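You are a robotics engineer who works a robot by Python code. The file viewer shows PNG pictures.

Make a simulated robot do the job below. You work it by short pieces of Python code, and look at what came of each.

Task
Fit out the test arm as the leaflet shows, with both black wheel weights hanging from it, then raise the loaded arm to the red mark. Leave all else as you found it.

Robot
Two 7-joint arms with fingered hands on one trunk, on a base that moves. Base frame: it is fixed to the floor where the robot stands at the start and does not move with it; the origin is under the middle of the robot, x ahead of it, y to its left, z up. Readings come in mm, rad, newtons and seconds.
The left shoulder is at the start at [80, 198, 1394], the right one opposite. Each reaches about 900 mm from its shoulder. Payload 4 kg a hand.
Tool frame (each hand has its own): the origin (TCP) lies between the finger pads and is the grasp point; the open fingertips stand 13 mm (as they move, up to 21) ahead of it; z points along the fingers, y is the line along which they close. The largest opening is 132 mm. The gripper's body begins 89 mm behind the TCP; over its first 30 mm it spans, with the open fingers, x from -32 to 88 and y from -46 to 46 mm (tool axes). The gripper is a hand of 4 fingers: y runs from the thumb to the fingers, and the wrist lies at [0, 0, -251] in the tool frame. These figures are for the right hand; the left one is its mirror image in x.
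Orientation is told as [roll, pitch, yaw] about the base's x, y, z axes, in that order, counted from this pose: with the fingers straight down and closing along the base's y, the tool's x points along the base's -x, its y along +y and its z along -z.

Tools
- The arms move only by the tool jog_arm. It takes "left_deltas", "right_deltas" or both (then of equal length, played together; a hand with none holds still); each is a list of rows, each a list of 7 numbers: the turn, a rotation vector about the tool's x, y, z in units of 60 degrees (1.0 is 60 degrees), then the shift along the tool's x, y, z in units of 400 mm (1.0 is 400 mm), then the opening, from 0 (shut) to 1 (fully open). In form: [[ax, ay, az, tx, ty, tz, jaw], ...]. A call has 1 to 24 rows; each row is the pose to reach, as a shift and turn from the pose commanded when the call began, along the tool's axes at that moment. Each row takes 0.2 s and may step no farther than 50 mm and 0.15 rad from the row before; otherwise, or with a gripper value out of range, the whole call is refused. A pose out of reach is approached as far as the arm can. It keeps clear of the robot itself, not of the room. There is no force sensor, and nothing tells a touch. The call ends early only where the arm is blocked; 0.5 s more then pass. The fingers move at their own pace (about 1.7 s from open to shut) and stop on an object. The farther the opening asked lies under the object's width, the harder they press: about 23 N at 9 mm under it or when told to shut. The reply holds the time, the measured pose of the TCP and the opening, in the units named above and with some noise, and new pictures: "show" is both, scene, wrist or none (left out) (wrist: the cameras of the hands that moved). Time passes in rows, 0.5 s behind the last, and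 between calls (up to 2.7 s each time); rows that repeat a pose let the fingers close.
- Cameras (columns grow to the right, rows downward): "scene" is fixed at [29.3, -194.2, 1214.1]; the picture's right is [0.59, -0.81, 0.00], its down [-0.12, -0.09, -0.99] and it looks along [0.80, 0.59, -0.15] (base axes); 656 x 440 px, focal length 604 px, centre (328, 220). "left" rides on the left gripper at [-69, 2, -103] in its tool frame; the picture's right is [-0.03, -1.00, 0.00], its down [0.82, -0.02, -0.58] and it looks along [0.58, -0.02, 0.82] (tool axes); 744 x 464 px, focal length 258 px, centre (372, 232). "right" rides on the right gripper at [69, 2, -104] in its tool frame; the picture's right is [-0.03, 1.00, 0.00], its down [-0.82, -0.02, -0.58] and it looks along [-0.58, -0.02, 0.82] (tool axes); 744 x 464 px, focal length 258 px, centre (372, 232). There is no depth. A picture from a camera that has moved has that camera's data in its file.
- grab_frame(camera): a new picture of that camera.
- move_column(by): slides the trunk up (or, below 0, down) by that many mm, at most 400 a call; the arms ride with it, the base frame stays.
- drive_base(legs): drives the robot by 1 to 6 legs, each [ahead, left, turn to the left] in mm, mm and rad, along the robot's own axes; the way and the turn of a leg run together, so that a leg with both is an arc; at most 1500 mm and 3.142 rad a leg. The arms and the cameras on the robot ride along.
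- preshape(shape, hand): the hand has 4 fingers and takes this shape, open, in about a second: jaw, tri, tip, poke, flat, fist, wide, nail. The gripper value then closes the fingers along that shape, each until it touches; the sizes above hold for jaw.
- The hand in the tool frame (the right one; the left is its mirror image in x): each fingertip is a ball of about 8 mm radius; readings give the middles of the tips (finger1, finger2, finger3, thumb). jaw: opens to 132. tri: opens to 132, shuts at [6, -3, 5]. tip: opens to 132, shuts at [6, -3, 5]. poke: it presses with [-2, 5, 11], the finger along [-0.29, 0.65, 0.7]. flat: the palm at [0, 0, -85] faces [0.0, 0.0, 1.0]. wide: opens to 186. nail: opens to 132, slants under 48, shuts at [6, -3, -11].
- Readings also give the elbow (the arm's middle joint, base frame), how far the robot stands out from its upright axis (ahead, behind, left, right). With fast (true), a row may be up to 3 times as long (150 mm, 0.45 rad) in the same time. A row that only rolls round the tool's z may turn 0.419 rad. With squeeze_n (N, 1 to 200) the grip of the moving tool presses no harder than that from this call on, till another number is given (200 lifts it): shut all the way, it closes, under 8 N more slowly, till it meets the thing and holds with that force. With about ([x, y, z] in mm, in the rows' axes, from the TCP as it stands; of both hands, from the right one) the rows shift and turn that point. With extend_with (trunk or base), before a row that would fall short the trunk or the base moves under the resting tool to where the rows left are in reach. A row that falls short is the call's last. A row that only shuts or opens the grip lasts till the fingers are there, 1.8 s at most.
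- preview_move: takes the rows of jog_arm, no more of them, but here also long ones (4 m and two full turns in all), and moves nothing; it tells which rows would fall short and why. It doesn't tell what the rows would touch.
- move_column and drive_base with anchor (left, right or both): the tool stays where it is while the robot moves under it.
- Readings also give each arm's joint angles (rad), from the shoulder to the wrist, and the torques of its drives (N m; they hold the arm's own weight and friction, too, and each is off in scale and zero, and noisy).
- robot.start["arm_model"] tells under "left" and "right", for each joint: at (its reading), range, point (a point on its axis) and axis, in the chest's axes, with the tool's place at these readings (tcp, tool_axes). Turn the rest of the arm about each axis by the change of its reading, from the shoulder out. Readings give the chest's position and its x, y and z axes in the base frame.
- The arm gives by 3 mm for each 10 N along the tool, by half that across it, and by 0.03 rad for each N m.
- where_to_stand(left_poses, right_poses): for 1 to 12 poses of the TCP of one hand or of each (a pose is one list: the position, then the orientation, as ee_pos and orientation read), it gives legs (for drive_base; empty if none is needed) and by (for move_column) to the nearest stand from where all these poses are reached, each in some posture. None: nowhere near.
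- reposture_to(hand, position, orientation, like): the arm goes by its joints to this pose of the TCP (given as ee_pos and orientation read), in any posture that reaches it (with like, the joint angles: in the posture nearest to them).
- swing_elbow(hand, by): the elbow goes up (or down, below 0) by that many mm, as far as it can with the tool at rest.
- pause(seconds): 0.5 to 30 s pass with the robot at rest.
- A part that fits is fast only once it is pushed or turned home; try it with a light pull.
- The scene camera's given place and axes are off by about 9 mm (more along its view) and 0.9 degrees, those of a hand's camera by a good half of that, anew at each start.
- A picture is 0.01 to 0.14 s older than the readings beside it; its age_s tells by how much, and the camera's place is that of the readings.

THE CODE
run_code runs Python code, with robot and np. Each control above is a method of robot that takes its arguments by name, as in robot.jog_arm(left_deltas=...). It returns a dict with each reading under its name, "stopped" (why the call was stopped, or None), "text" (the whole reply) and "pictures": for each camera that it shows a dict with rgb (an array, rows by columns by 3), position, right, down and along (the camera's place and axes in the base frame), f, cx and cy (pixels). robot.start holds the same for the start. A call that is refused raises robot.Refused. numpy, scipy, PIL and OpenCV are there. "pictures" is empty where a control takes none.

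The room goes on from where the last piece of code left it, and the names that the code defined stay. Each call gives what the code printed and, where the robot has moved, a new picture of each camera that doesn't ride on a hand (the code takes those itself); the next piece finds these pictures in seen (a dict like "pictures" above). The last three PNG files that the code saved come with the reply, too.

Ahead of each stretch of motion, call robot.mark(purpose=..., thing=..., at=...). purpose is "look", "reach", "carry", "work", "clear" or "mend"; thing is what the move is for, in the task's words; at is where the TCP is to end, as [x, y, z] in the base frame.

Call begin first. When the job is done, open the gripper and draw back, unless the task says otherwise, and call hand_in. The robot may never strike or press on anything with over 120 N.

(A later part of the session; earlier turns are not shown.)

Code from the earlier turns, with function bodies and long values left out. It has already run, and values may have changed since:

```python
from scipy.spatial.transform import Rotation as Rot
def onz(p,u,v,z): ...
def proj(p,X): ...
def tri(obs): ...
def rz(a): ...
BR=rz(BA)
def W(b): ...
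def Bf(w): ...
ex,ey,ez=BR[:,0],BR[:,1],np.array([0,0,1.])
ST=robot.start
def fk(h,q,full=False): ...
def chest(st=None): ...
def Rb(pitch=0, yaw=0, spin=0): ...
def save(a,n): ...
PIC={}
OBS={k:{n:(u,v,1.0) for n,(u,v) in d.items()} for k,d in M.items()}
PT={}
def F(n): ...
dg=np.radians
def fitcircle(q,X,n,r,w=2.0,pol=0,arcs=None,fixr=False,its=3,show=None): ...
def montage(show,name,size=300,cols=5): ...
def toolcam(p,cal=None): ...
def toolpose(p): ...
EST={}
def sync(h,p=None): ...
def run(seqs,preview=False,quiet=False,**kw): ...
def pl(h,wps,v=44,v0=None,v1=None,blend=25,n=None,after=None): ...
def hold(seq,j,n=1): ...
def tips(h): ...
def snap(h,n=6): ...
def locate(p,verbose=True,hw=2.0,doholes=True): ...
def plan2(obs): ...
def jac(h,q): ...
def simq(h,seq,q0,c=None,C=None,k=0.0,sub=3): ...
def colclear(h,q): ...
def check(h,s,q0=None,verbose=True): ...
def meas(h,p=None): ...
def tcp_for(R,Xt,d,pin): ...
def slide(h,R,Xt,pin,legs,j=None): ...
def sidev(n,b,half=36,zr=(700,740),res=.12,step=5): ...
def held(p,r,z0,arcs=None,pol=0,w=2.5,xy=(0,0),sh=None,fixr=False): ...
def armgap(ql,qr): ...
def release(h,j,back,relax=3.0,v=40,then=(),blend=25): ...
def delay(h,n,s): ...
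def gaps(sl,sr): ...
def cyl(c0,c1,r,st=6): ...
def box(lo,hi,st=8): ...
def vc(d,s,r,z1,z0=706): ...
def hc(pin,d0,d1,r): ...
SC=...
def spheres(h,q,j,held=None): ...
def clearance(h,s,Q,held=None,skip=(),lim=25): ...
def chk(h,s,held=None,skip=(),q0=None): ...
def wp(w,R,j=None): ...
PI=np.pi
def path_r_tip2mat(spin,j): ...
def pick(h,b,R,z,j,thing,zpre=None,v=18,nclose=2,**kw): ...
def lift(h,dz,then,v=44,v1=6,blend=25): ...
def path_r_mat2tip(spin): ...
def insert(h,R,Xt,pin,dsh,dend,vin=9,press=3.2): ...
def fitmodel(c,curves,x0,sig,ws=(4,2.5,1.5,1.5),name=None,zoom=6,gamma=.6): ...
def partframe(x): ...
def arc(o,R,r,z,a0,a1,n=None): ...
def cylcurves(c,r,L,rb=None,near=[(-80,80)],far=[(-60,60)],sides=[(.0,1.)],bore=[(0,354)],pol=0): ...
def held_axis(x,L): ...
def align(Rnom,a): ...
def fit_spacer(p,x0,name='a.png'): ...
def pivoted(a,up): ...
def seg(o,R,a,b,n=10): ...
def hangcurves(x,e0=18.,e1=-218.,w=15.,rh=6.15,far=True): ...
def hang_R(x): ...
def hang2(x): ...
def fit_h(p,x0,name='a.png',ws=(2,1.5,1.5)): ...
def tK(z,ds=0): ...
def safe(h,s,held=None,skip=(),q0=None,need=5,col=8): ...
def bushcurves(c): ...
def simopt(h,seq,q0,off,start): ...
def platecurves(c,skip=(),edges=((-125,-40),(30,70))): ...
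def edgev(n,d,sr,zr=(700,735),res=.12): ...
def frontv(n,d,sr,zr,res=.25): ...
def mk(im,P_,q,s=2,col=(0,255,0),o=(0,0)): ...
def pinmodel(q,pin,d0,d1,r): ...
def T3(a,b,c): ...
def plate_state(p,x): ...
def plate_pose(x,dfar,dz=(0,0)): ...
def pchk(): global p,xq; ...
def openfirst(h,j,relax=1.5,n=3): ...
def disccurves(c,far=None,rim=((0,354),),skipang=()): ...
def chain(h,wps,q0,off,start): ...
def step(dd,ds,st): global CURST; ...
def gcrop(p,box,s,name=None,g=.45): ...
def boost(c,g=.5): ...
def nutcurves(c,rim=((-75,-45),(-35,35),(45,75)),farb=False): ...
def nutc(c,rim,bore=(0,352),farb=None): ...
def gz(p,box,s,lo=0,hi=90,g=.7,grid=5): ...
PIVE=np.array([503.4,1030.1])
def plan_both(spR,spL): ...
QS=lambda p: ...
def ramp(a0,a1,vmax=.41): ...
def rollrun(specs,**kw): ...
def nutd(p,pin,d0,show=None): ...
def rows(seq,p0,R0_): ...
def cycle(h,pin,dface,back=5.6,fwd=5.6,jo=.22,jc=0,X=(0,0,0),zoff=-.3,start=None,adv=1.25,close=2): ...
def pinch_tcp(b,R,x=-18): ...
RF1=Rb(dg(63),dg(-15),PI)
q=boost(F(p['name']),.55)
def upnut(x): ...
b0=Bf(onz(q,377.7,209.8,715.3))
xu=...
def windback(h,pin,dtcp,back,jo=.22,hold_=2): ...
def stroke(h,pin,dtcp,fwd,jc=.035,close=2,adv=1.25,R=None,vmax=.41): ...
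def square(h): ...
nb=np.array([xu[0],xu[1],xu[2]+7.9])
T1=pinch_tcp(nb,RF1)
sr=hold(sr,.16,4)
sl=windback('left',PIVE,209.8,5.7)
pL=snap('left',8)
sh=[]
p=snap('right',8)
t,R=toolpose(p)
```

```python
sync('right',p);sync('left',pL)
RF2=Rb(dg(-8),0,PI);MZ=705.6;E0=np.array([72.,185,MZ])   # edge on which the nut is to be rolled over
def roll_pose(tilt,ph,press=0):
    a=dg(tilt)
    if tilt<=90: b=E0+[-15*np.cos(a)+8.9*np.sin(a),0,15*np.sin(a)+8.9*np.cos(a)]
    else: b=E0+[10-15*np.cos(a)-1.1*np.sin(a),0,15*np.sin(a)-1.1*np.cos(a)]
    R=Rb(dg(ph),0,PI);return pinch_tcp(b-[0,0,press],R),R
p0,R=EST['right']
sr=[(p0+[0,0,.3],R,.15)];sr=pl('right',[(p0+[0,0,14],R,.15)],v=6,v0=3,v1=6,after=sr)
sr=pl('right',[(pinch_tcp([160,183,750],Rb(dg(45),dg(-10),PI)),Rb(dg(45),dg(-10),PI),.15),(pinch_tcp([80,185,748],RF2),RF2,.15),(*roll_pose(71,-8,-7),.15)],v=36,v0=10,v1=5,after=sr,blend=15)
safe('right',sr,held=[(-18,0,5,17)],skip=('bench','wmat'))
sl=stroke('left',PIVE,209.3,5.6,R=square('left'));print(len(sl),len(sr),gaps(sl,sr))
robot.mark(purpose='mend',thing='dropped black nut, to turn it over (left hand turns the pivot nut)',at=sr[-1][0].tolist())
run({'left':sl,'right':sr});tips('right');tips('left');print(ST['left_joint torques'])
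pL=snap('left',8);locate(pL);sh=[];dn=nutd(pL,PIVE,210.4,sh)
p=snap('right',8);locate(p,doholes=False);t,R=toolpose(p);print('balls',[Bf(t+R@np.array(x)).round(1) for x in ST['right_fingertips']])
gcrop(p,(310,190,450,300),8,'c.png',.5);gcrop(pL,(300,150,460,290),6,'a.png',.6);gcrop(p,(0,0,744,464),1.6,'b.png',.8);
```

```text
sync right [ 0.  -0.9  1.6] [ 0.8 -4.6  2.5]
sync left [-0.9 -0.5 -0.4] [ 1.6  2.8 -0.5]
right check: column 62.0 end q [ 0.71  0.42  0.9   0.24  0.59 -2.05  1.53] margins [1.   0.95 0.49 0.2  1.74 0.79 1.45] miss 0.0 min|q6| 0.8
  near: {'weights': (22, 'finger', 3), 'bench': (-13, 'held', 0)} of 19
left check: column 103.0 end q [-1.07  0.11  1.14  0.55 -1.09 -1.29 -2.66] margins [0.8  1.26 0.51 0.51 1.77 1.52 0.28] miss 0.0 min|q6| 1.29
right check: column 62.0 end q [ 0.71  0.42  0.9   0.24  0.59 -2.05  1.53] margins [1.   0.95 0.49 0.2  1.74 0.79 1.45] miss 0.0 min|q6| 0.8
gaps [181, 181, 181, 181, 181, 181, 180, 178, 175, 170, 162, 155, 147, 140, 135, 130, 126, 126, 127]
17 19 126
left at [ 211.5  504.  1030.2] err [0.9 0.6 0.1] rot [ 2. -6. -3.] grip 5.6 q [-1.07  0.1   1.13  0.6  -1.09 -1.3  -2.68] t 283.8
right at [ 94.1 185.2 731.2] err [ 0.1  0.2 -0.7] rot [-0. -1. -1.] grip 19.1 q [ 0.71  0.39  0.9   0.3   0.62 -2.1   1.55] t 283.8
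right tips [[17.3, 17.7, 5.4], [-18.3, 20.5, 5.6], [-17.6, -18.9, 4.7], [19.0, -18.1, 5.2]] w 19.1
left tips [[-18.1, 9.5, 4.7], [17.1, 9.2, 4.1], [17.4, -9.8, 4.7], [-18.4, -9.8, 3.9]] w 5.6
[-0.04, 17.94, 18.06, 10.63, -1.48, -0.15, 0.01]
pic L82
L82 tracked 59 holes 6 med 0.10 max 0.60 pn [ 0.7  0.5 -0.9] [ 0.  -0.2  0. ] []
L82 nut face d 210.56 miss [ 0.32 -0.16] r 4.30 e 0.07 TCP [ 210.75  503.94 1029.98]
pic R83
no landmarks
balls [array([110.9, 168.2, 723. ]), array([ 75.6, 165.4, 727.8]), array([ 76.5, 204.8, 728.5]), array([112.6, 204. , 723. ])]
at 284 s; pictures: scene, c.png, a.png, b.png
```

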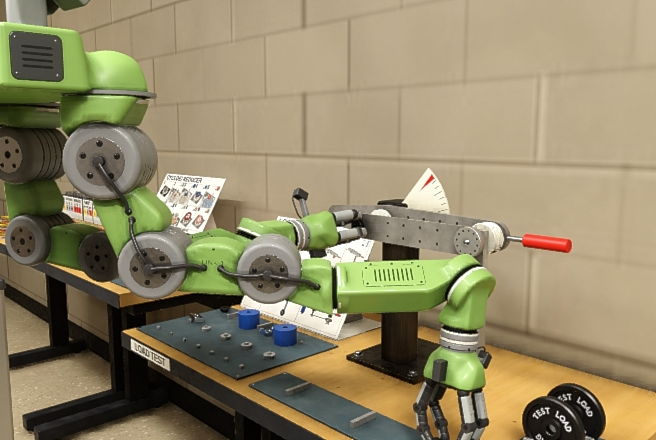

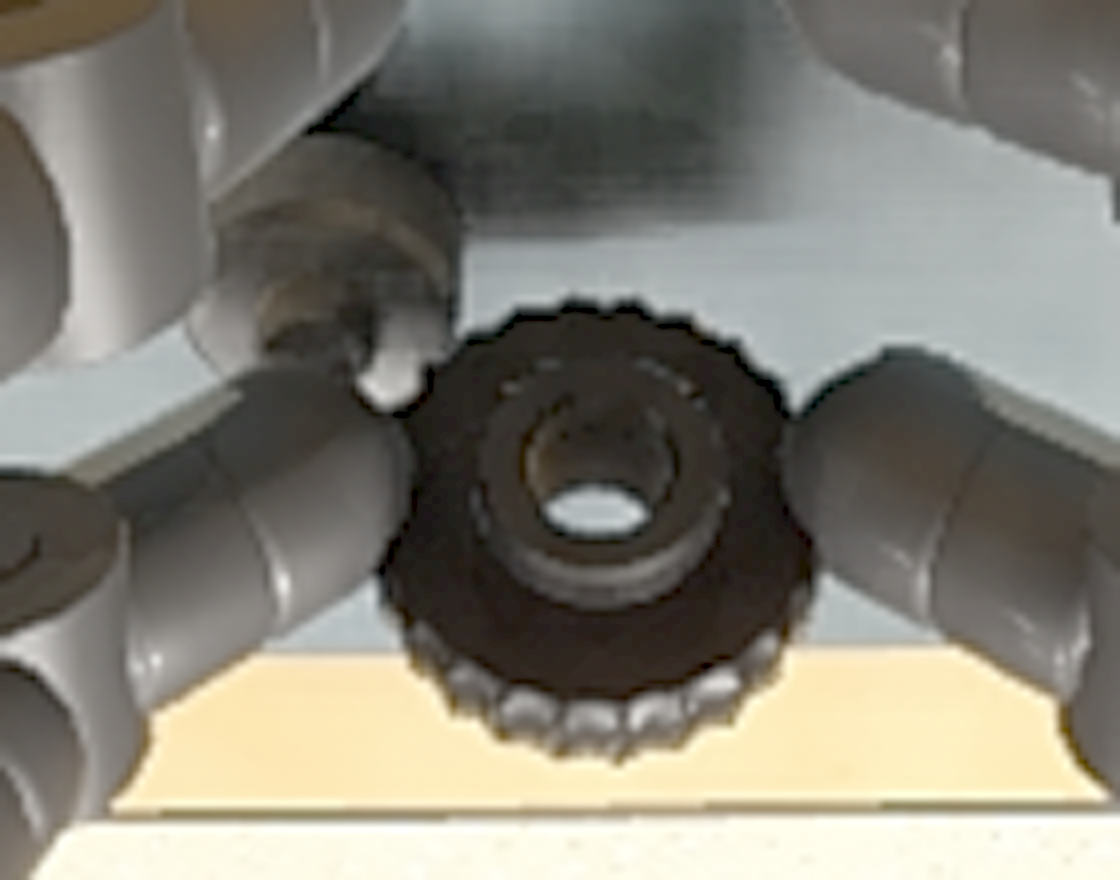

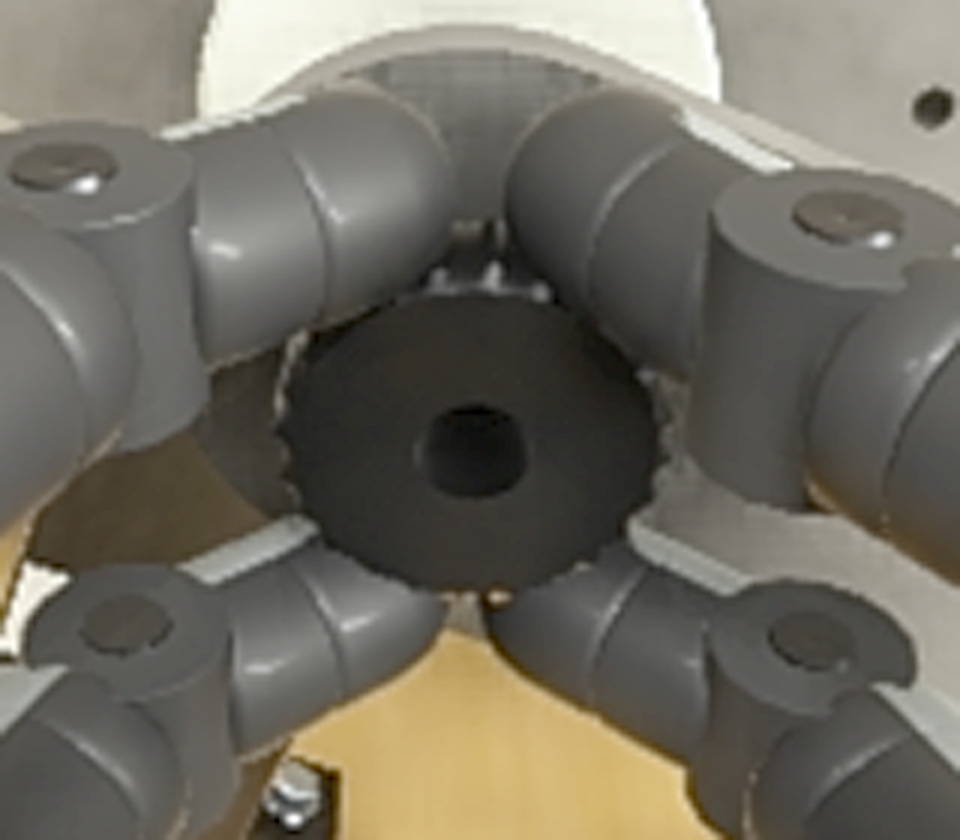

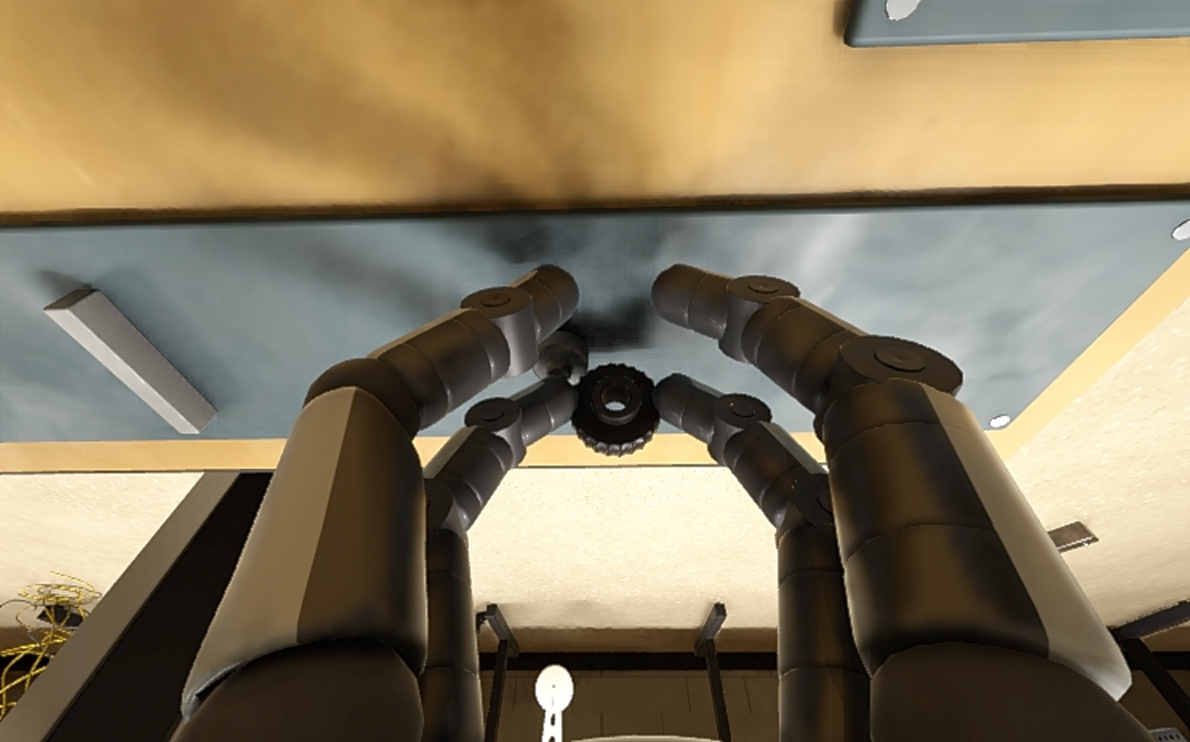

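```python
SC['ped1']=vc(78,208,12,717)
def flipcurves(c):
    def f(x):
        o=np.array(x[:3]);R=Rot.from_rotvec([x[3],x[4],0]).as_matrix();v=R.T@(c['position']-o);a=np.degrees(np.arctan2(v[1],v[0]))
        return [(arc(o,R,14.7,9.3,a+125,a+235,44),0),(arc(o,R,14.7,.5,a-50,a+50,40),0),(arc(o,R,8.0,14.3,a-70,a+70,20),0),(arc(o,R,4.3,0.0,a-35,a+35,8),0),(arc(o,R,3.9,14.2,a-35,a+35,8),0)]
    return f
c=boost(toolcam(p),.55);th=PI-dg(63);n0=np.array([np.sin(th),0,np.cos(th)])
xf=fitmodel(c,flipcurves(c),np.r_[np.array([-18,.8,5.2])-8.9*n0-[.6,0,1.1],0,th],np.array([1.5,1.5,1.5,.05,.15]),ws=(3,2,1.5),name='a.png',zoom=14,gamma=1)
o=xf[:3];n_=Rot.from_rotvec([xf[3],xf[4],0]).as_matrix()[:,2];pm=np.array([-17.95,.8,5.15]);h_=(pm-o)@n_
print('pinch along axis',h_.round(2),'radial',(pm-o-h_*n_).round(2),'angle',np.degrees(PI-xf[4]).round(1))
t,R=toolpose(p);print('axis',(BR.T@R@n_).round(2))
q=F(p['name']);sh=[]
for k in('m1BR',): print(Bf(PT[k]))
print([Bf(PT[k]).round(1) for k in('m1FL','m1BL','wFL','wFR')])
```

```text
fit [-27.051   0.134   7.502  -0.022   1.961] sd [0.223 0.096 0.282 0.021 0.006] med 0.31 n 120
pinch along axis 9.32 radial [0.48 0.57 1.19] angle 67.6
axis [ 0.97 -0.01  0.25]
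[120.163  21.432 705.268]
[array([ 37.2, 625.7, 707.1]), array([120.9, 625.7, 707.1]), array([171.2, 125.2, 704.9]), array([170.7,  10.8, 703.7])]
at 284 s; pictures: a.png
```

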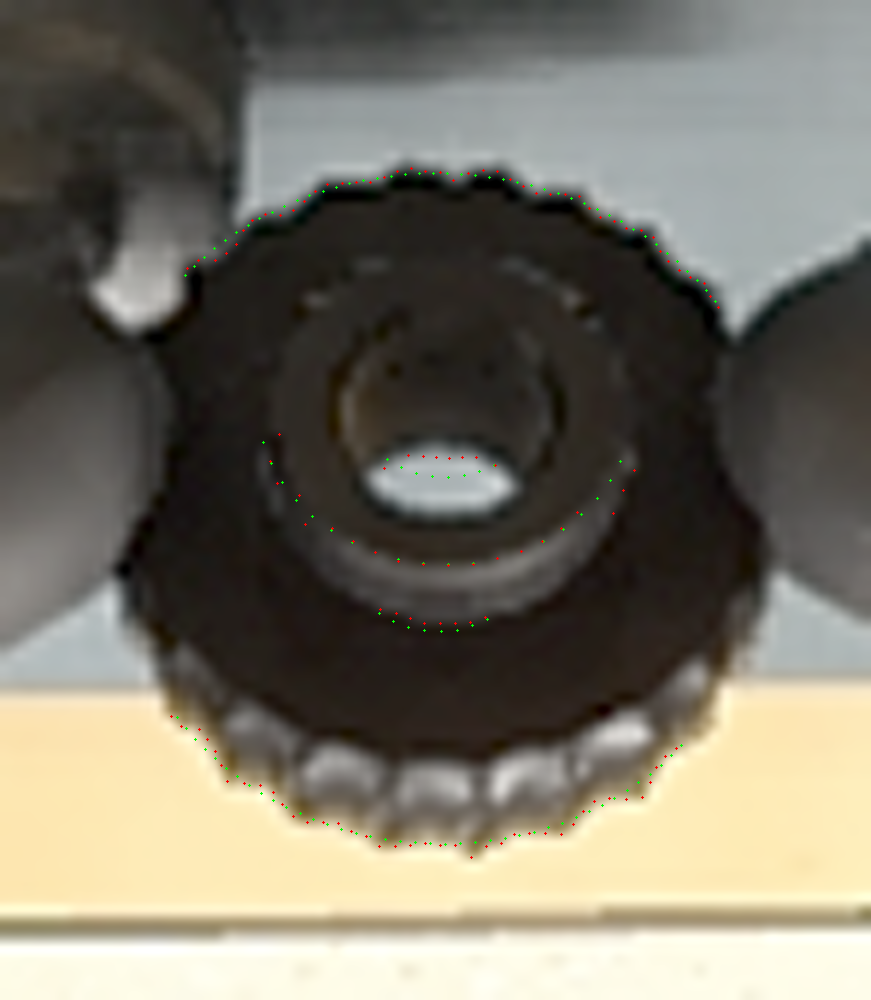

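```python
sync('right',p);E0=np.array([66.,152,705.7])
def roll_pose(tilt,ph,press=0,r=13.9):
    a=dg(tilt)
    if tilt<=90: b=E0+[-r*np.cos(a)+9*np.sin(a),0,r*np.sin(a)+9*np.cos(a)]
    else: b=E0+[10-r*np.cos(a)-1*np.sin(a),0,r*np.sin(a)-1*np.cos(a)]
    R=Rb(dg(ph),0,PI);return pinch_tcp(b-[0,0,press],R),R
sr=pl('right',[(roll_pose(73,-8,-8)[0]+ey*8,RF2,.15),(*roll_pose(73,-8,-4),.15)],v=12,v0=6,v1=3,blend=5)
sr+=[(*roll_pose(73,-8,-1.5),.15),(*roll_pose(73,-8,.6),.15)]
sr+=[(*roll_pose(t_,-8+(t_-73)*13/65,.9),.15) for t_ in(80,89,98,107,116,125,133,139)]
safe('right',sr,held=[(-18,0,5,15)],skip=('bench',),need=2);g=gaps([(*EST['left'],0)],sr);assert g>=125
robot.mark(purpose='mend',thing='dropped black nut, to turn it over',at=sr[-1][0].tolist())
run({'right':sr});tips('right')
p=snap('right',8);t,R=toolpose(p);print('balls',[Bf(t+R@np.array(x)).round(1) for x in ST['right_fingertips']])
gcrop(p,(310,190,450,300),8,'c.png',.5);
```

```text
sync right [ 0.   0.2 -0.7] [-0.4 -0.8 -1.2]
right check: column 154.0 end q [ 0.81  0.33  0.86  0.44  0.68 -1.91  1.36] margins [1.06 1.48 0.78 0.25 2.18 0.77 1.46] miss 0.0 min|q6| 1.91
  near: {'ped1': (4, 'finger', 0), 'bench': (-7, 'held', 14), 'postN1': (14, 'finger', 14)} of 15
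left check: column 109.0 end q [-1.07  0.1   1.13  0.6  -1.07 -1.3  -2.68] margins [0.8  1.26 0.53 0.56 1.79 1.57 0.32] miss 0.0 min|q6| 1.3
right check: column 154.0 end q [ 0.81  0.33  0.86  0.44  0.68 -1.91  1.36] margins [1.06 1.48 0.78 0.25 2.18 0.77 1.46] miss 0.0 min|q6| 1.91
gaps [130, 133, 136, 137, 138, 138, 138, 139, 141, 143, 145, 147, 149, 151, 152]
right at [101.7 151.7 723.6] err [-1.6 -0.3  2.6] rot [-1. 13. -0.] grip 19.1 q [ 0.82  0.34  0.88  0.41  0.68 -1.92  1.36] t 287.3
right tips [[17.3, 17.7, 5.4], [-18.2, 17.4, 4.5], [-17.8, -20.0, 5.8], [19.0, -18.1, 5.2]] w 19.1
pic R84
balls [array([118.6, 134.1, 720.2]), array([ 83.1, 134.4, 718.3]), array([ 83.7, 171.8, 716.9]), array([120.3, 169.9, 720.4])]
at 287 s; pictures: scene, c.png
```

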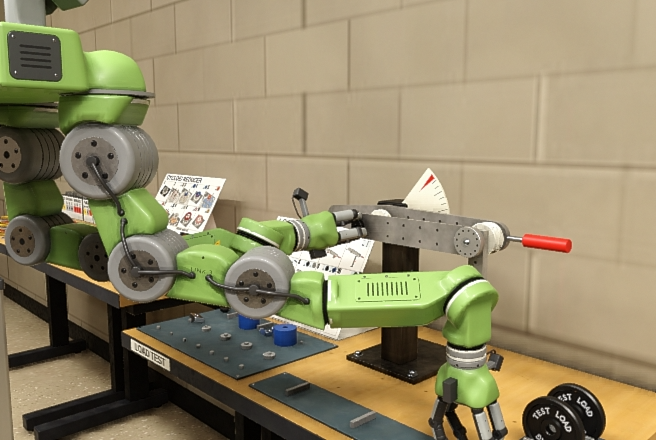

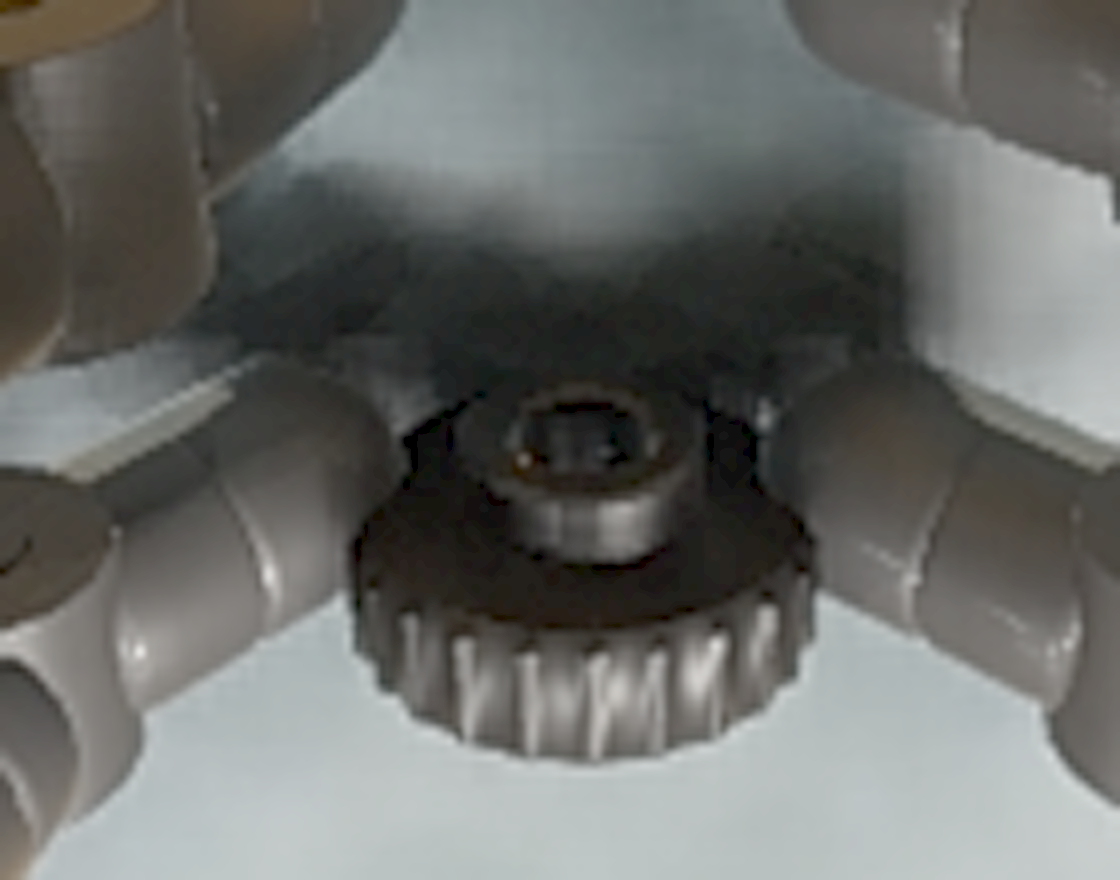

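```python
def flipcurves(c):
    def f(x):
        o=np.array(x[:3]);R=Rot.from_rotvec([x[3],x[4],0]).as_matrix();v=R.T@(c['position']-o);a=np.degrees(np.arctan2(v[1],v[0]))
        out=[(arc(o,R,14.8,.5,a-60,a+60,48),0),(arc(o,R,14.4,9.8,a-55,a+55,30),0),(arc(o,R,8.0,10,a-35,a+35,10),0)]
        for sg in(1,-1):
            e=np.radians(a+sg*83);out.append((seg(o,R,[14.9*np.cos(e),14.9*np.sin(e),1.5],[14.9*np.cos(e),14.9*np.sin(e),8.5],10),0))
        return out
    return f
c=boost(toolcam(p),.55);t,R=toolpose(p)
o0=R.T@(W([75,153,720.4])-t);n0=R.T@ex
xf=fitmodel(c,flipcurves(c),np.r_[o0,0,np.arctan2(n0[0],n0[2])],np.array([2.5,2.5,2.5,.05,.05]),ws=(4,3,2,1.5),name='a.png',zoom=14,gamma=1)
n_=Rot.from_rotvec([xf[3],xf[4],0]).as_matrix()[:,2];hc_=Bf(t+R@(xf[:3]+5*n_));print('head centre',hc_.round(2),'axis',(BR.T@R@n_).round(3))
```

```text
fit [-25.506  -0.763   0.058   0.004   1.486] sd [0.483 0.085 0.364 0.011 0.011] med 0.16 n 107
head centre [ 80.53 152.6  722.05] axis [ 1.     0.001 -0.006]
at 287 s; pictures: a.png
```

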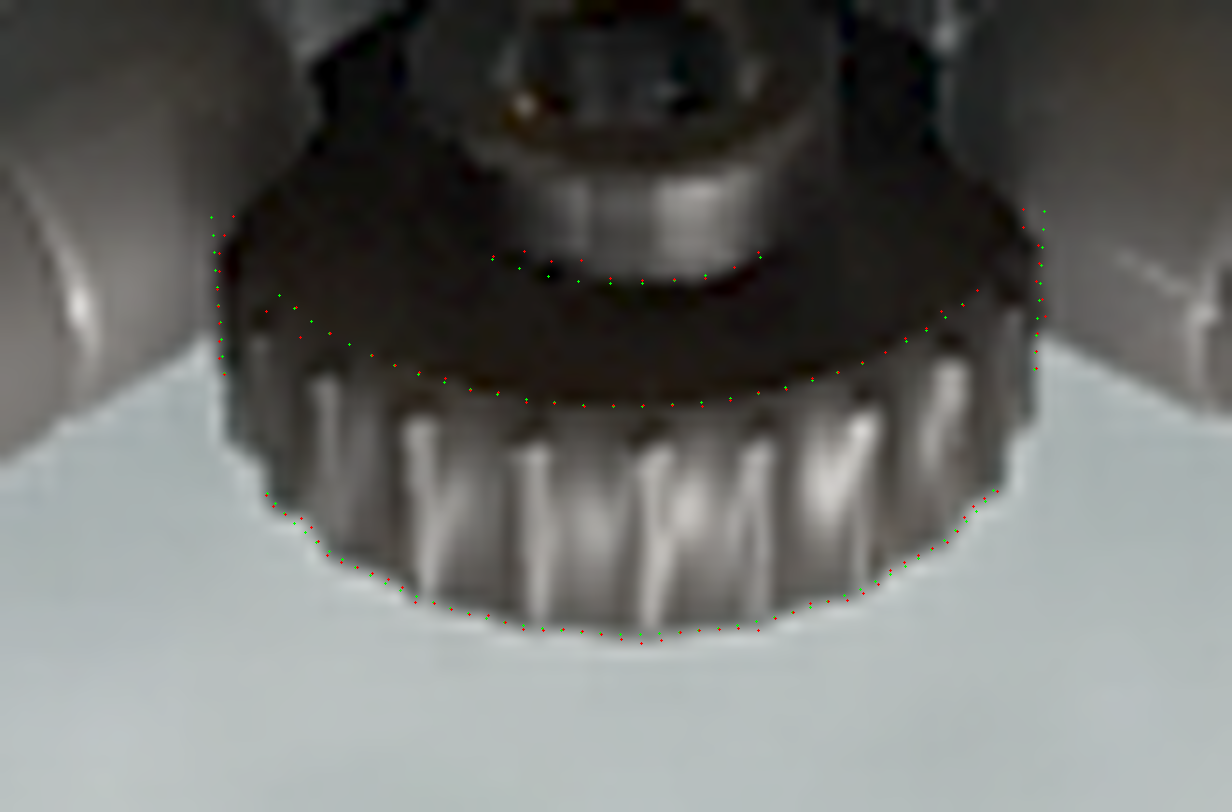

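```python
RG=Rb(dg(58),0,PI);pb=np.array([hc_[0],hc_[1],721.5])
sync('right',p);cmd=sr[-1]   # the hand stands 2.6 mm above its aim: give that up first
off=EST['right'][0]-cmd[0];EST['right']=cmd[:2]
p1=cmd[0]+off*.9
sr=[(p1,cmd[1],.15),(p1,cmd[1],.28),(p1+[0,0,.5],cmd[1],.28)]
A=np.r_[9,16,23.5,31,38.5,46,53,57,58]
b1=Bf(p1+cmd[1]@[-18,0,4.7])
for i,a in enumerate(A):
    f=min((i+1)/4,1);R_=Rb(dg(a),0,PI);sr.append((pinch_tcp(b1*(1-f)+pb*f,R_),R_,.28))
sr=hold(sr,.28)
safe('right',sr,skip=('bench',),need=2)
sl=windback('left',PIVE,210.6,5.6);assert gaps(sl,sr)>=140
robot.mark(purpose='mend',thing='dropped black nut, to turn it over (left hand winds back)',at=sr[-1][0].tolist())
run({'left':sl,'right':sr});tips('right')
pL=snap('left',8);locate(pL);dn=nutd(pL,PIVE,210.4)
p=snap('right',8);locate(p,doholes=False);t,R=toolpose(p);print('balls',[Bf(t+R@np.array(x)).round(1) for x in ST['right_fingertips']])
q=boost(F(p['name']),.55)
def rimcurves(x):
    o=W(x[:3]);R_=BR@rz(x[3])@np.array([[0,0,1.],[0,1,0],[-1,0,0]]);v=R_.T@(q['position']-o);a=np.degrees(np.arctan2(v[1],v[0]))
    out=[(arc(o,R_,14.8,4.5,a-55,a+55,44),0),(arc(o,R_,14.8,-4.6,a+130,a+230,36),0),(arc(o,R_,4.3,-5,a,a+350,30),0)]
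    return out
xq=fitmodel(q,rimcurves,np.r_[pb,0],np.array([2,2,1.5,.05]),ws=(4,3,2,1.5),name='a.png',zoom=12,gamma=1)
gcrop(p,(310,190,450,300),8,'c.png',.5);
```

```text
sync right [-1.6 -0.3  2.6] [-0.8 12.7 -0.5]
right check: column 64.0 end q [ 1.18 -0.15  0.9   0.81  1.41 -1.49  0.62] margins [0.68 1.   0.63 0.38 1.45 0.96 1.65] miss 0.0 min|q6| 1.49
  near: {'postN1': (10, 'finger', 3), 'ped1': (7, 'finger', 10), 'bench': (3, 'finger', 1)} of 13
left check: column 103.0 end q [-1.06  0.38  0.38  1.27 -0.96 -1.34  2.7 ] margins [0.8  1.27 0.54 0.55 1.79 1.52 0.3 ] miss 0.0 min|q6| 1.29
right check: column 64.0 end q [ 1.18 -0.15  0.9   0.81  1.41 -1.49  0.62] margins [0.68 1.   0.63 0.38 1.45 0.96 1.65] miss 0.0 min|q6| 1.49
gaps [152, 152, 152, 159, 171, 182, 189, 192, 193, 194, 194, 195, 195, 195, 195, 195, 196]
left at [ 211.5  503.1 1030.5] err [ 0.9 -0.3  0.4] rot [ 1. -0.  1.] grip 29.0 q [-1.07  0.39  0.36  1.29 -0.96 -1.35  2.7 ] t 291.8
right at [ 85.3 153.  738.4] err [-0.7  0.4 -0.9] rot [1. 2. 0.] grip 34.8 q [ 1.19 -0.16  0.92  0.8   1.42 -1.49  0.62] t 291.8
right tips [[18.3, 25.8, 4.7], [-18.4, 25.7, 4.7], [-18.2, -27.0, 5.7], [19.1, -25.8, 6.6]] w 34.8
pic L85
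L85 tracked 25 holes 8 med 0.05 max 0.44 pn [ 0.4 -1.3  0.8] [ 0.8  0.2 -0. ] []
L85 nut face d 210.41 miss [-0.01 -0.  ] r 4.24 e 0.07 TCP [ 211.27  503.25 1030.34]
pic R86
R86 tracked 4 holes 0 med 0.20 max 0.35 pn [-0.3 -0.  -0.6] [ 0.6  0.2 -0.4] []
balls [array([ 99.3, 127.3, 751.7]), array([ 79.7, 127.4, 720.6]), array([ 80.7, 180.1, 720.3]), array([101.3, 178.9, 751.4])]
fit [ 81.544 152.222 719.595  -0.068] sd [0.248 0.158 0.664 0.013] med 0.81 n 109
at 292 s; pictures: scene, a.png, c.png
```

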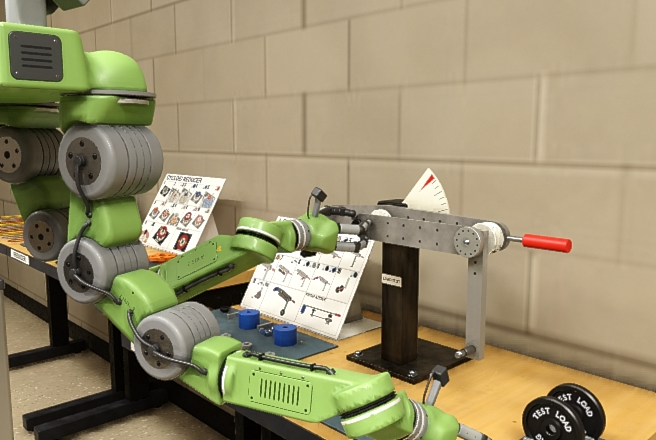

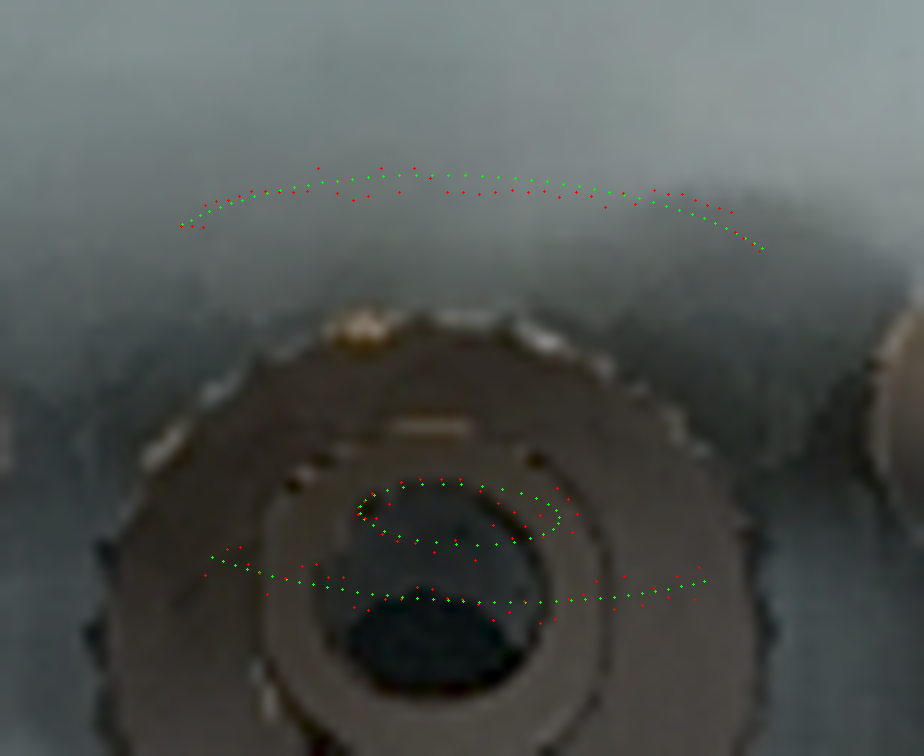

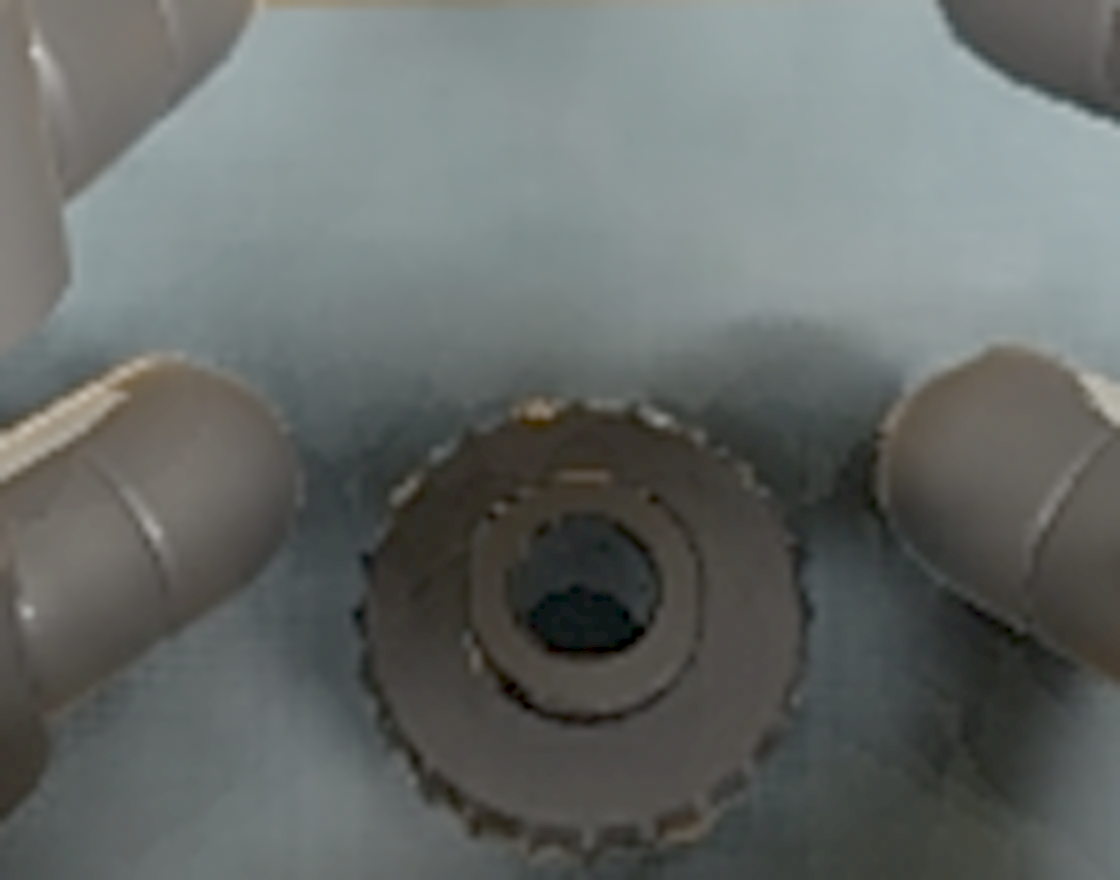

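```python
q=boost(F(p['name']),.55)
def upnut(x):
    o=W([x[0],x[1],x[2]]);v=BR.T@(q['position']-o);a=np.degrees(np.arctan2(v[1],v[0]));R=BR
    return [(arc(o,R,14.7,9.4,a+100,a+260,60),0),(arc(o,R,14.7,.4,a-65,a+65,50),0),(arc(o,R,8,14.3,a-100,a+100,30),0),(arc(o,R,4.1,14.3,a,a+350,30),0)]
b0=Bf(onz(q,310+585/8-.5,190+585/8-.5,720));print(b0)
xu=fitmodel(q,upnut,np.r_[b0[:2],705.7],np.array([2,2,.7]),ws=(2.5,2,1.5,1.5),name='a.png',zoom=12,gamma=1)
sh=[];obs=[]
for n in('R71','R86','R14','R9','R15','R83'):
    q2=F(n);u=proj(q2,W([78,104,713]))
    try:
        Y_,rr,e=fitcircle(q2,W([78,104,713]),ez,4,w=2,pol=0,show=sh);print(n,Bf(Y_).round(1),round(rr,2),round(e,2))
        if e<.2: obs.append((q2,*proj(q2,Y_)))
    except Exception as e: print(n,e)
X,e=tri(obs);print(Bf(X),e);montage(sh,'b.png',size=230,cols=6)
print([(k,Bf(PT[k]).round(1)) for k in OBS if p['name'] in OBS[k]])
```

```text
[ 73.154 153.784 720.   ]
fit [ 73.26  153.766 703.647] sd [0.098 0.056 0.314] med 0.60 n 167
R71 [ 77.6 104.8 713. ] 3.63 0.05
R86 [ 79.4 102.8 713. ] 4.28 0.18
R14 [ 77.6 103.8 713. ] 3.63 0.07
R9 [ 77.8 103.7 713. ] 3.77 0.08
R15 [ 77.4 103.2 713. ] 3.64 0.17
R83 [ 79.3 103.3 713. ] 3.55 0.24
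[ 77.793 104.017 713.601] [array([1.5, 0.3]), array([-1.4,  2.6]), array([-0.4,  0.9]), array([-0.1,  0.3]), array([1. , 1.2])]
[('spA', array([289. , 177.2, 700.3])), ('spB', array([278.4, 368.7, 700.4])), ('spC', array([262. , 471.7, 700.5])), ('wFL', array([171.4, 124.9, 704.7]))]
at 292 s; pictures: a.png, b.png
```

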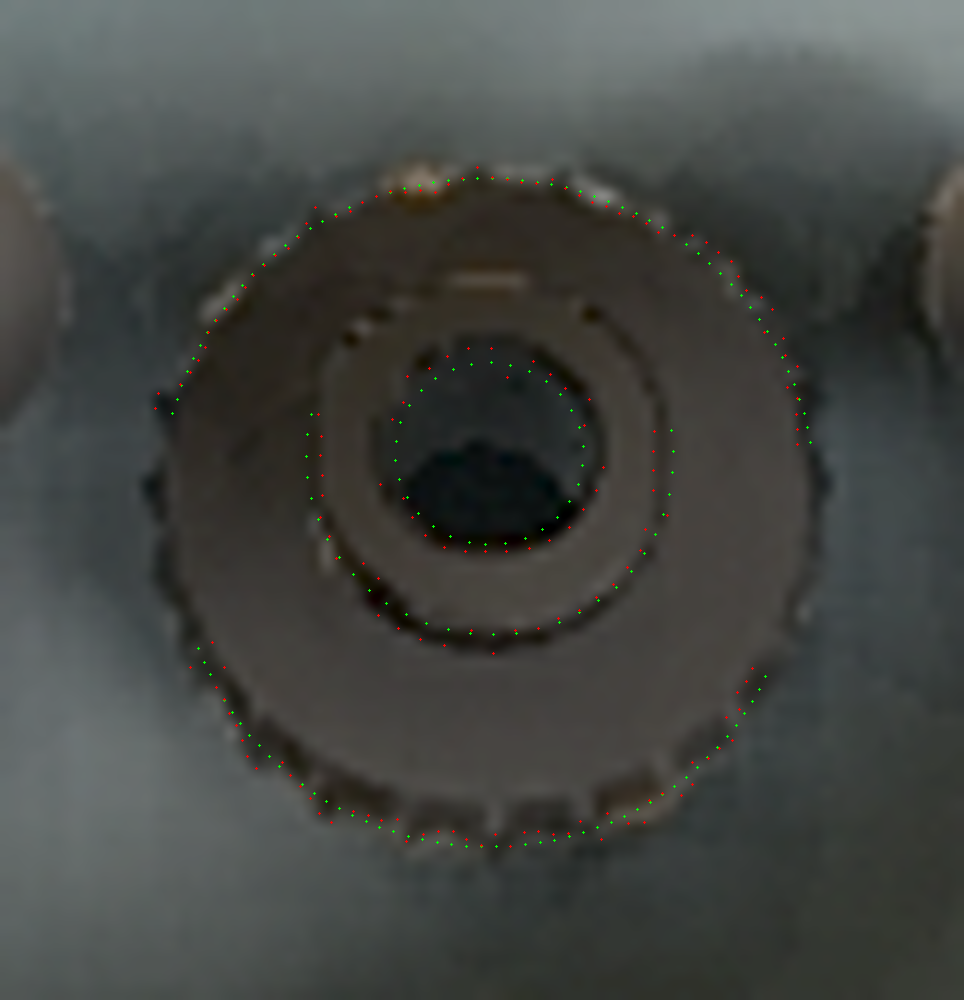

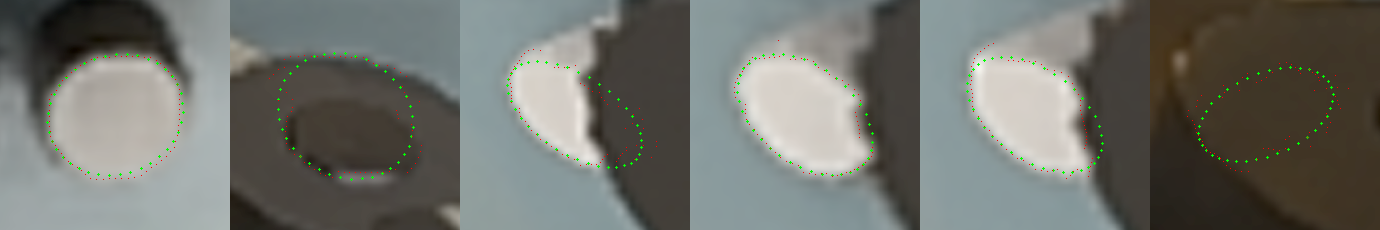

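```python
SC['ped1']=np.vstack([vc(78,208,10.5,712),vc(78,208,5.5,718)]);SC['postN1']=vc(77.6,104.2,3.6,713.3)
sync('right',p);sync('left',pL)
RH=Rb(dg(76),dg(0),PI);nb=np.array([73.0,153.8,705.5+8.0])
sr=pl('right',[(pinch_tcp(nb+[1,0,4],RH),RH,.28),(pinch_tcp(nb,RH),RH,.28)],v=26,v0=12,v1=3,blend=3);sr=hold(sr,.28);sr=hold(sr,.15,4)
Q=safe('right',sr,skip=('bench',),need=2);print(len(sr))
c_,C_=chest();print('joints',[Bf(c_+C_@x).round() for x in fk('right',Q[-1,:7],True)[2][2:6]])
sl=stroke('left',PIVE,210.5,5.6,R=square('left'));assert gaps(sl,sr)>=140
robot.mark(purpose='mend',thing='dropped black nut, to turn it over (left hand turns the pivot nut)',at=sr[-1][0].tolist())
run({'left':sl,'right':sr});tips('right');tips('left');print(ST['left_joint torques'])
pL=snap('left',8);locate(pL);dn=nutd(pL,PIVE,211.6)
p=snap('right',8);locate(p,doholes=False);t,R=toolpose(p);print('balls',[Bf(t+R@np.array(x)).round(1) for x in ST['right_fingertips']])
gcrop(p,(310,190,450,300),8,'c.png',.5);
```

```text
sync right [-0.5  0.5 -0.5] [ 1.   2.6 -0.9]
sync left [ 0.7 -0.1  0.3] [ 0.3 -0.9  1. ]
right check: column 63.0 end q [ 1.28 -0.09  0.72  0.73  1.81 -1.5   0.28] margins [0.58 0.99 0.75 0.69 1.05 1.36 2.41] miss 0.0 min|q6| 1.47
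  near: {'postN1': (11, 'finger', 3), 'ped1': (8, 'finger', 6), 'bench': (-1, 'finger', 6)} of 12
12
joints [array([-283.,  557., 1008.]), array([-249.,  434.,  894.]), array([-225.,  349.,  837.]), array([-171.,  154.,  793.])]
left check: column 103.0 end q [-1.06  0.12  1.08  0.65 -1.06 -1.3  -2.71] margins [0.8  1.27 0.58 0.61 1.8  1.52 0.29] miss 0.0 min|q6| 1.3
right check: column 63.0 end q [ 1.28 -0.09  0.72  0.73  1.81 -1.5   0.28] margins [0.58 0.99 0.75 0.69 1.05 1.36 2.41] miss 0.0 min|q6| 1.47
gaps [195, 195, 195, 196, 196, 196, 196, 195, 195, 194, 194, 193, 193, 192, 192, 191, 191]
left at [ 212.6  503.5 1030. ] err [ 0.8  0.1 -0.1] rot [ 7. -2. -4.] grip 4.4 q [-1.07  0.11  1.09  0.63 -1.08 -1.3  -2.7 ] t 295.6
right at [ 73.5 153.9 733.3] err [0.7 0.1 1.2] rot [2. 1. 0.] grip 19.1 q [ 1.29 -0.06  0.67  0.75  1.82 -1.51  0.29] t 295.6
right tips [[17.6, 18.5, 5.1], [-18.0, 20.6, 5.8], [-18.2, -20.1, 6.4], [18.9, -17.0, 6.4]] w 19.1
left tips [[-17.2, 9.6, 3.9], [17.9, 6.9, 3.8], [18.9, -9.0, 4.5], [-20.2, -6.9, 4.1]] w 4.4
[0.76, 20.59, 19.4, 12.0, -2.25, 0.13, -0.01]
pic L87
L87 tracked 60 holes 7 med 0.08 max 0.61 pn [-1.   0.1 -0.3] [-1.4  1.   0.2] []
L87 nut face d 211.65 miss [ 0.12 -0.06] r 4.25 e 0.10 TCP [ 211.06  503.95 1029.94]
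pic R88
R88 tracked 4 holes 0 med 0.15 max 0.19 pn [-0.4 -0.   0.5] [-0.2  0.1  0. ] []
balls [array([ 82.4, 135.9, 748.3]), array([ 74.5, 133.9, 713.6]), array([ 75. , 174.6, 713.3]), array([ 84. , 171.4, 749.3])]
at 296 s; pictures: scene, c.png
```

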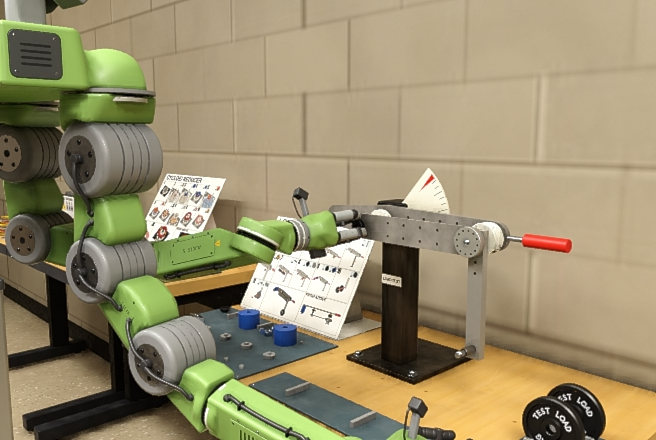

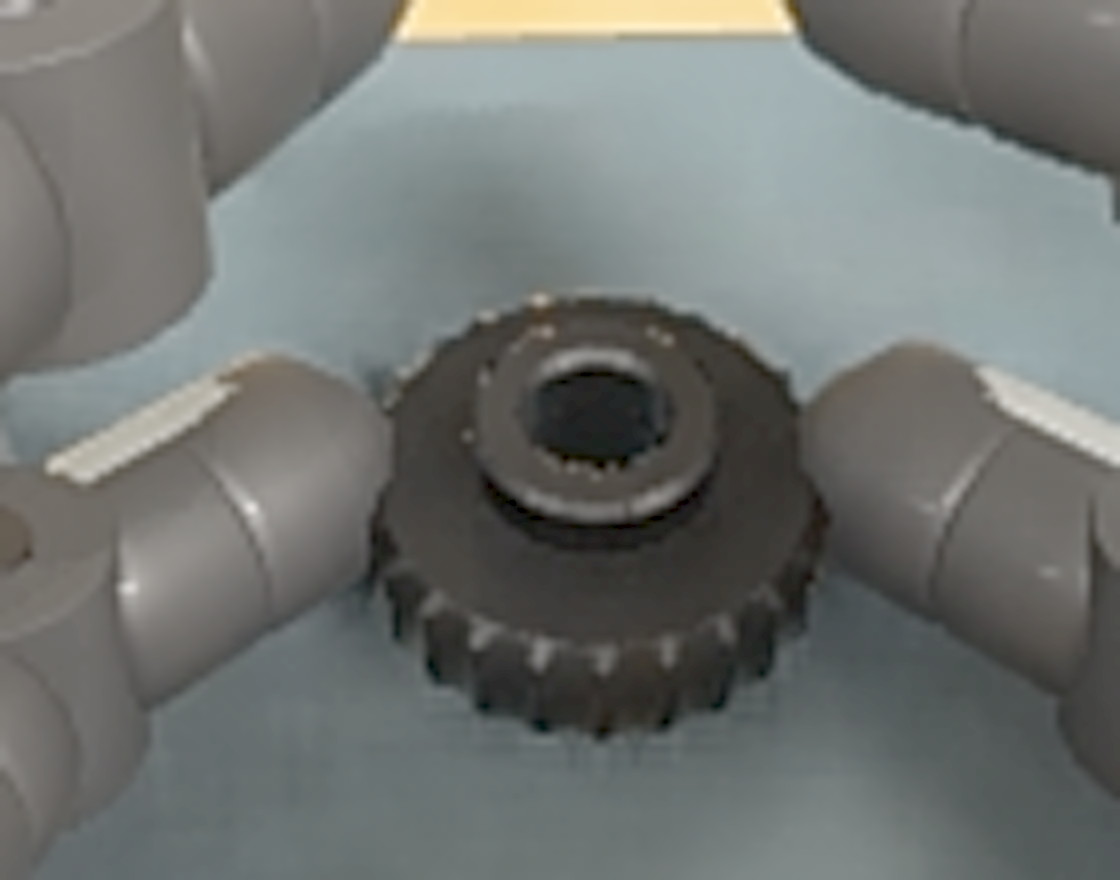

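```python
sync('right',p)
def pp(d,s,z,ph,j=.15):
    R=Rb(dg(ph),0,PI);return (W([d,s,z])-R@[-18,.4,5.3],R,j)
p0,R=EST['right']
sr=pl('right',[(p0+[0,0,13],R,.15)],v=6,v0=3,v1=6)
sr=pl('right',[pp(66,135,738,50),pp(60,108,734,8),pp(61,104.2,723,2)],v=36,v0=10,v1=4,after=sr,blend=10)
safe('right',sr,held=[(-18,0,5,9)],skip=('bench',),need=1.5);assert gaps([(*EST['left'],0)],sr)>=140
robot.mark(purpose='mend',thing='dropped black nut, to turn it over',at=sr[-1][0].tolist())
run({'right':sr});tips('right')
p=snap('right',8);t,R=toolpose(p);print('balls',[Bf(t+R@np.array(x)).round(1) for x in ST['right_fingertips']])
q=F(p['name']);sh=[]
Y_,rr,e=fitcircle(q,W([77.6,104.2,713.3]),ez,3.6,w=2.5,pol=0,show=sh);print(Bf(Y_).round(1),round(rr,2),round(e,2));montage(sh,'a.png')
gcrop(p,(310,170,450,300),8,'c.png',.5);
```

```text
sync right [0.4 0.7 0.4] [ 2.   1.1 -0.5]
right check: column 67.0 end q [ 0.88  0.53  0.7   0.36  0.64 -1.9   1.28] margins [0.59 1.02 0.68 0.32 1.05 0.95 1.72] miss 0.0 min|q6| 1.5
  near: {'postN1': (8, 'held', 17), 'ped1': (13, 'finger', 0), 'bench': (1, 'held', 0)} of 18
left check: column 108.0 end q [-1.06  0.12  1.09  0.63 -1.07 -1.29 -2.69] margins [0.81 1.27 0.57 0.59 1.79 1.57 0.31] miss 0.0 min|q6| 1.29
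right check: column 67.0 end q [ 0.88  0.53  0.7   0.36  0.64 -1.9   1.28] margins [0.59 1.02 0.68 0.32 1.05 0.95 1.72] miss 0.0 min|q6| 1.5
gaps [191, 191, 191, 190, 190, 190, 191, 192, 193, 194, 193, 192, 189, 182, 174, 167, 164, 163]
right at [ 78.1 103.7 727.7] err [-0.7 -0.9 -1.2] rot [-1. -2.  2.] grip 19.2 q [ 0.89  0.52  0.72  0.35  0.64 -1.9   1.27] t 300.4
right tips [[17.6, 18.5, 5.1], [-18.0, 20.6, 5.8], [-17.3, -18.9, 5.3], [18.9, -17.0, 6.4]] w 19.2
pic R89
balls [array([ 96.3,  85.3, 722.3]), array([ 60.8,  83.1, 720.3]), array([ 61.4, 122.6, 720.8]), array([ 97.6, 120.8, 721. ])]
[ 78.1 103.3 713.3] 3.8 0.08
at 300 s; pictures: scene, a.png, c.png
```

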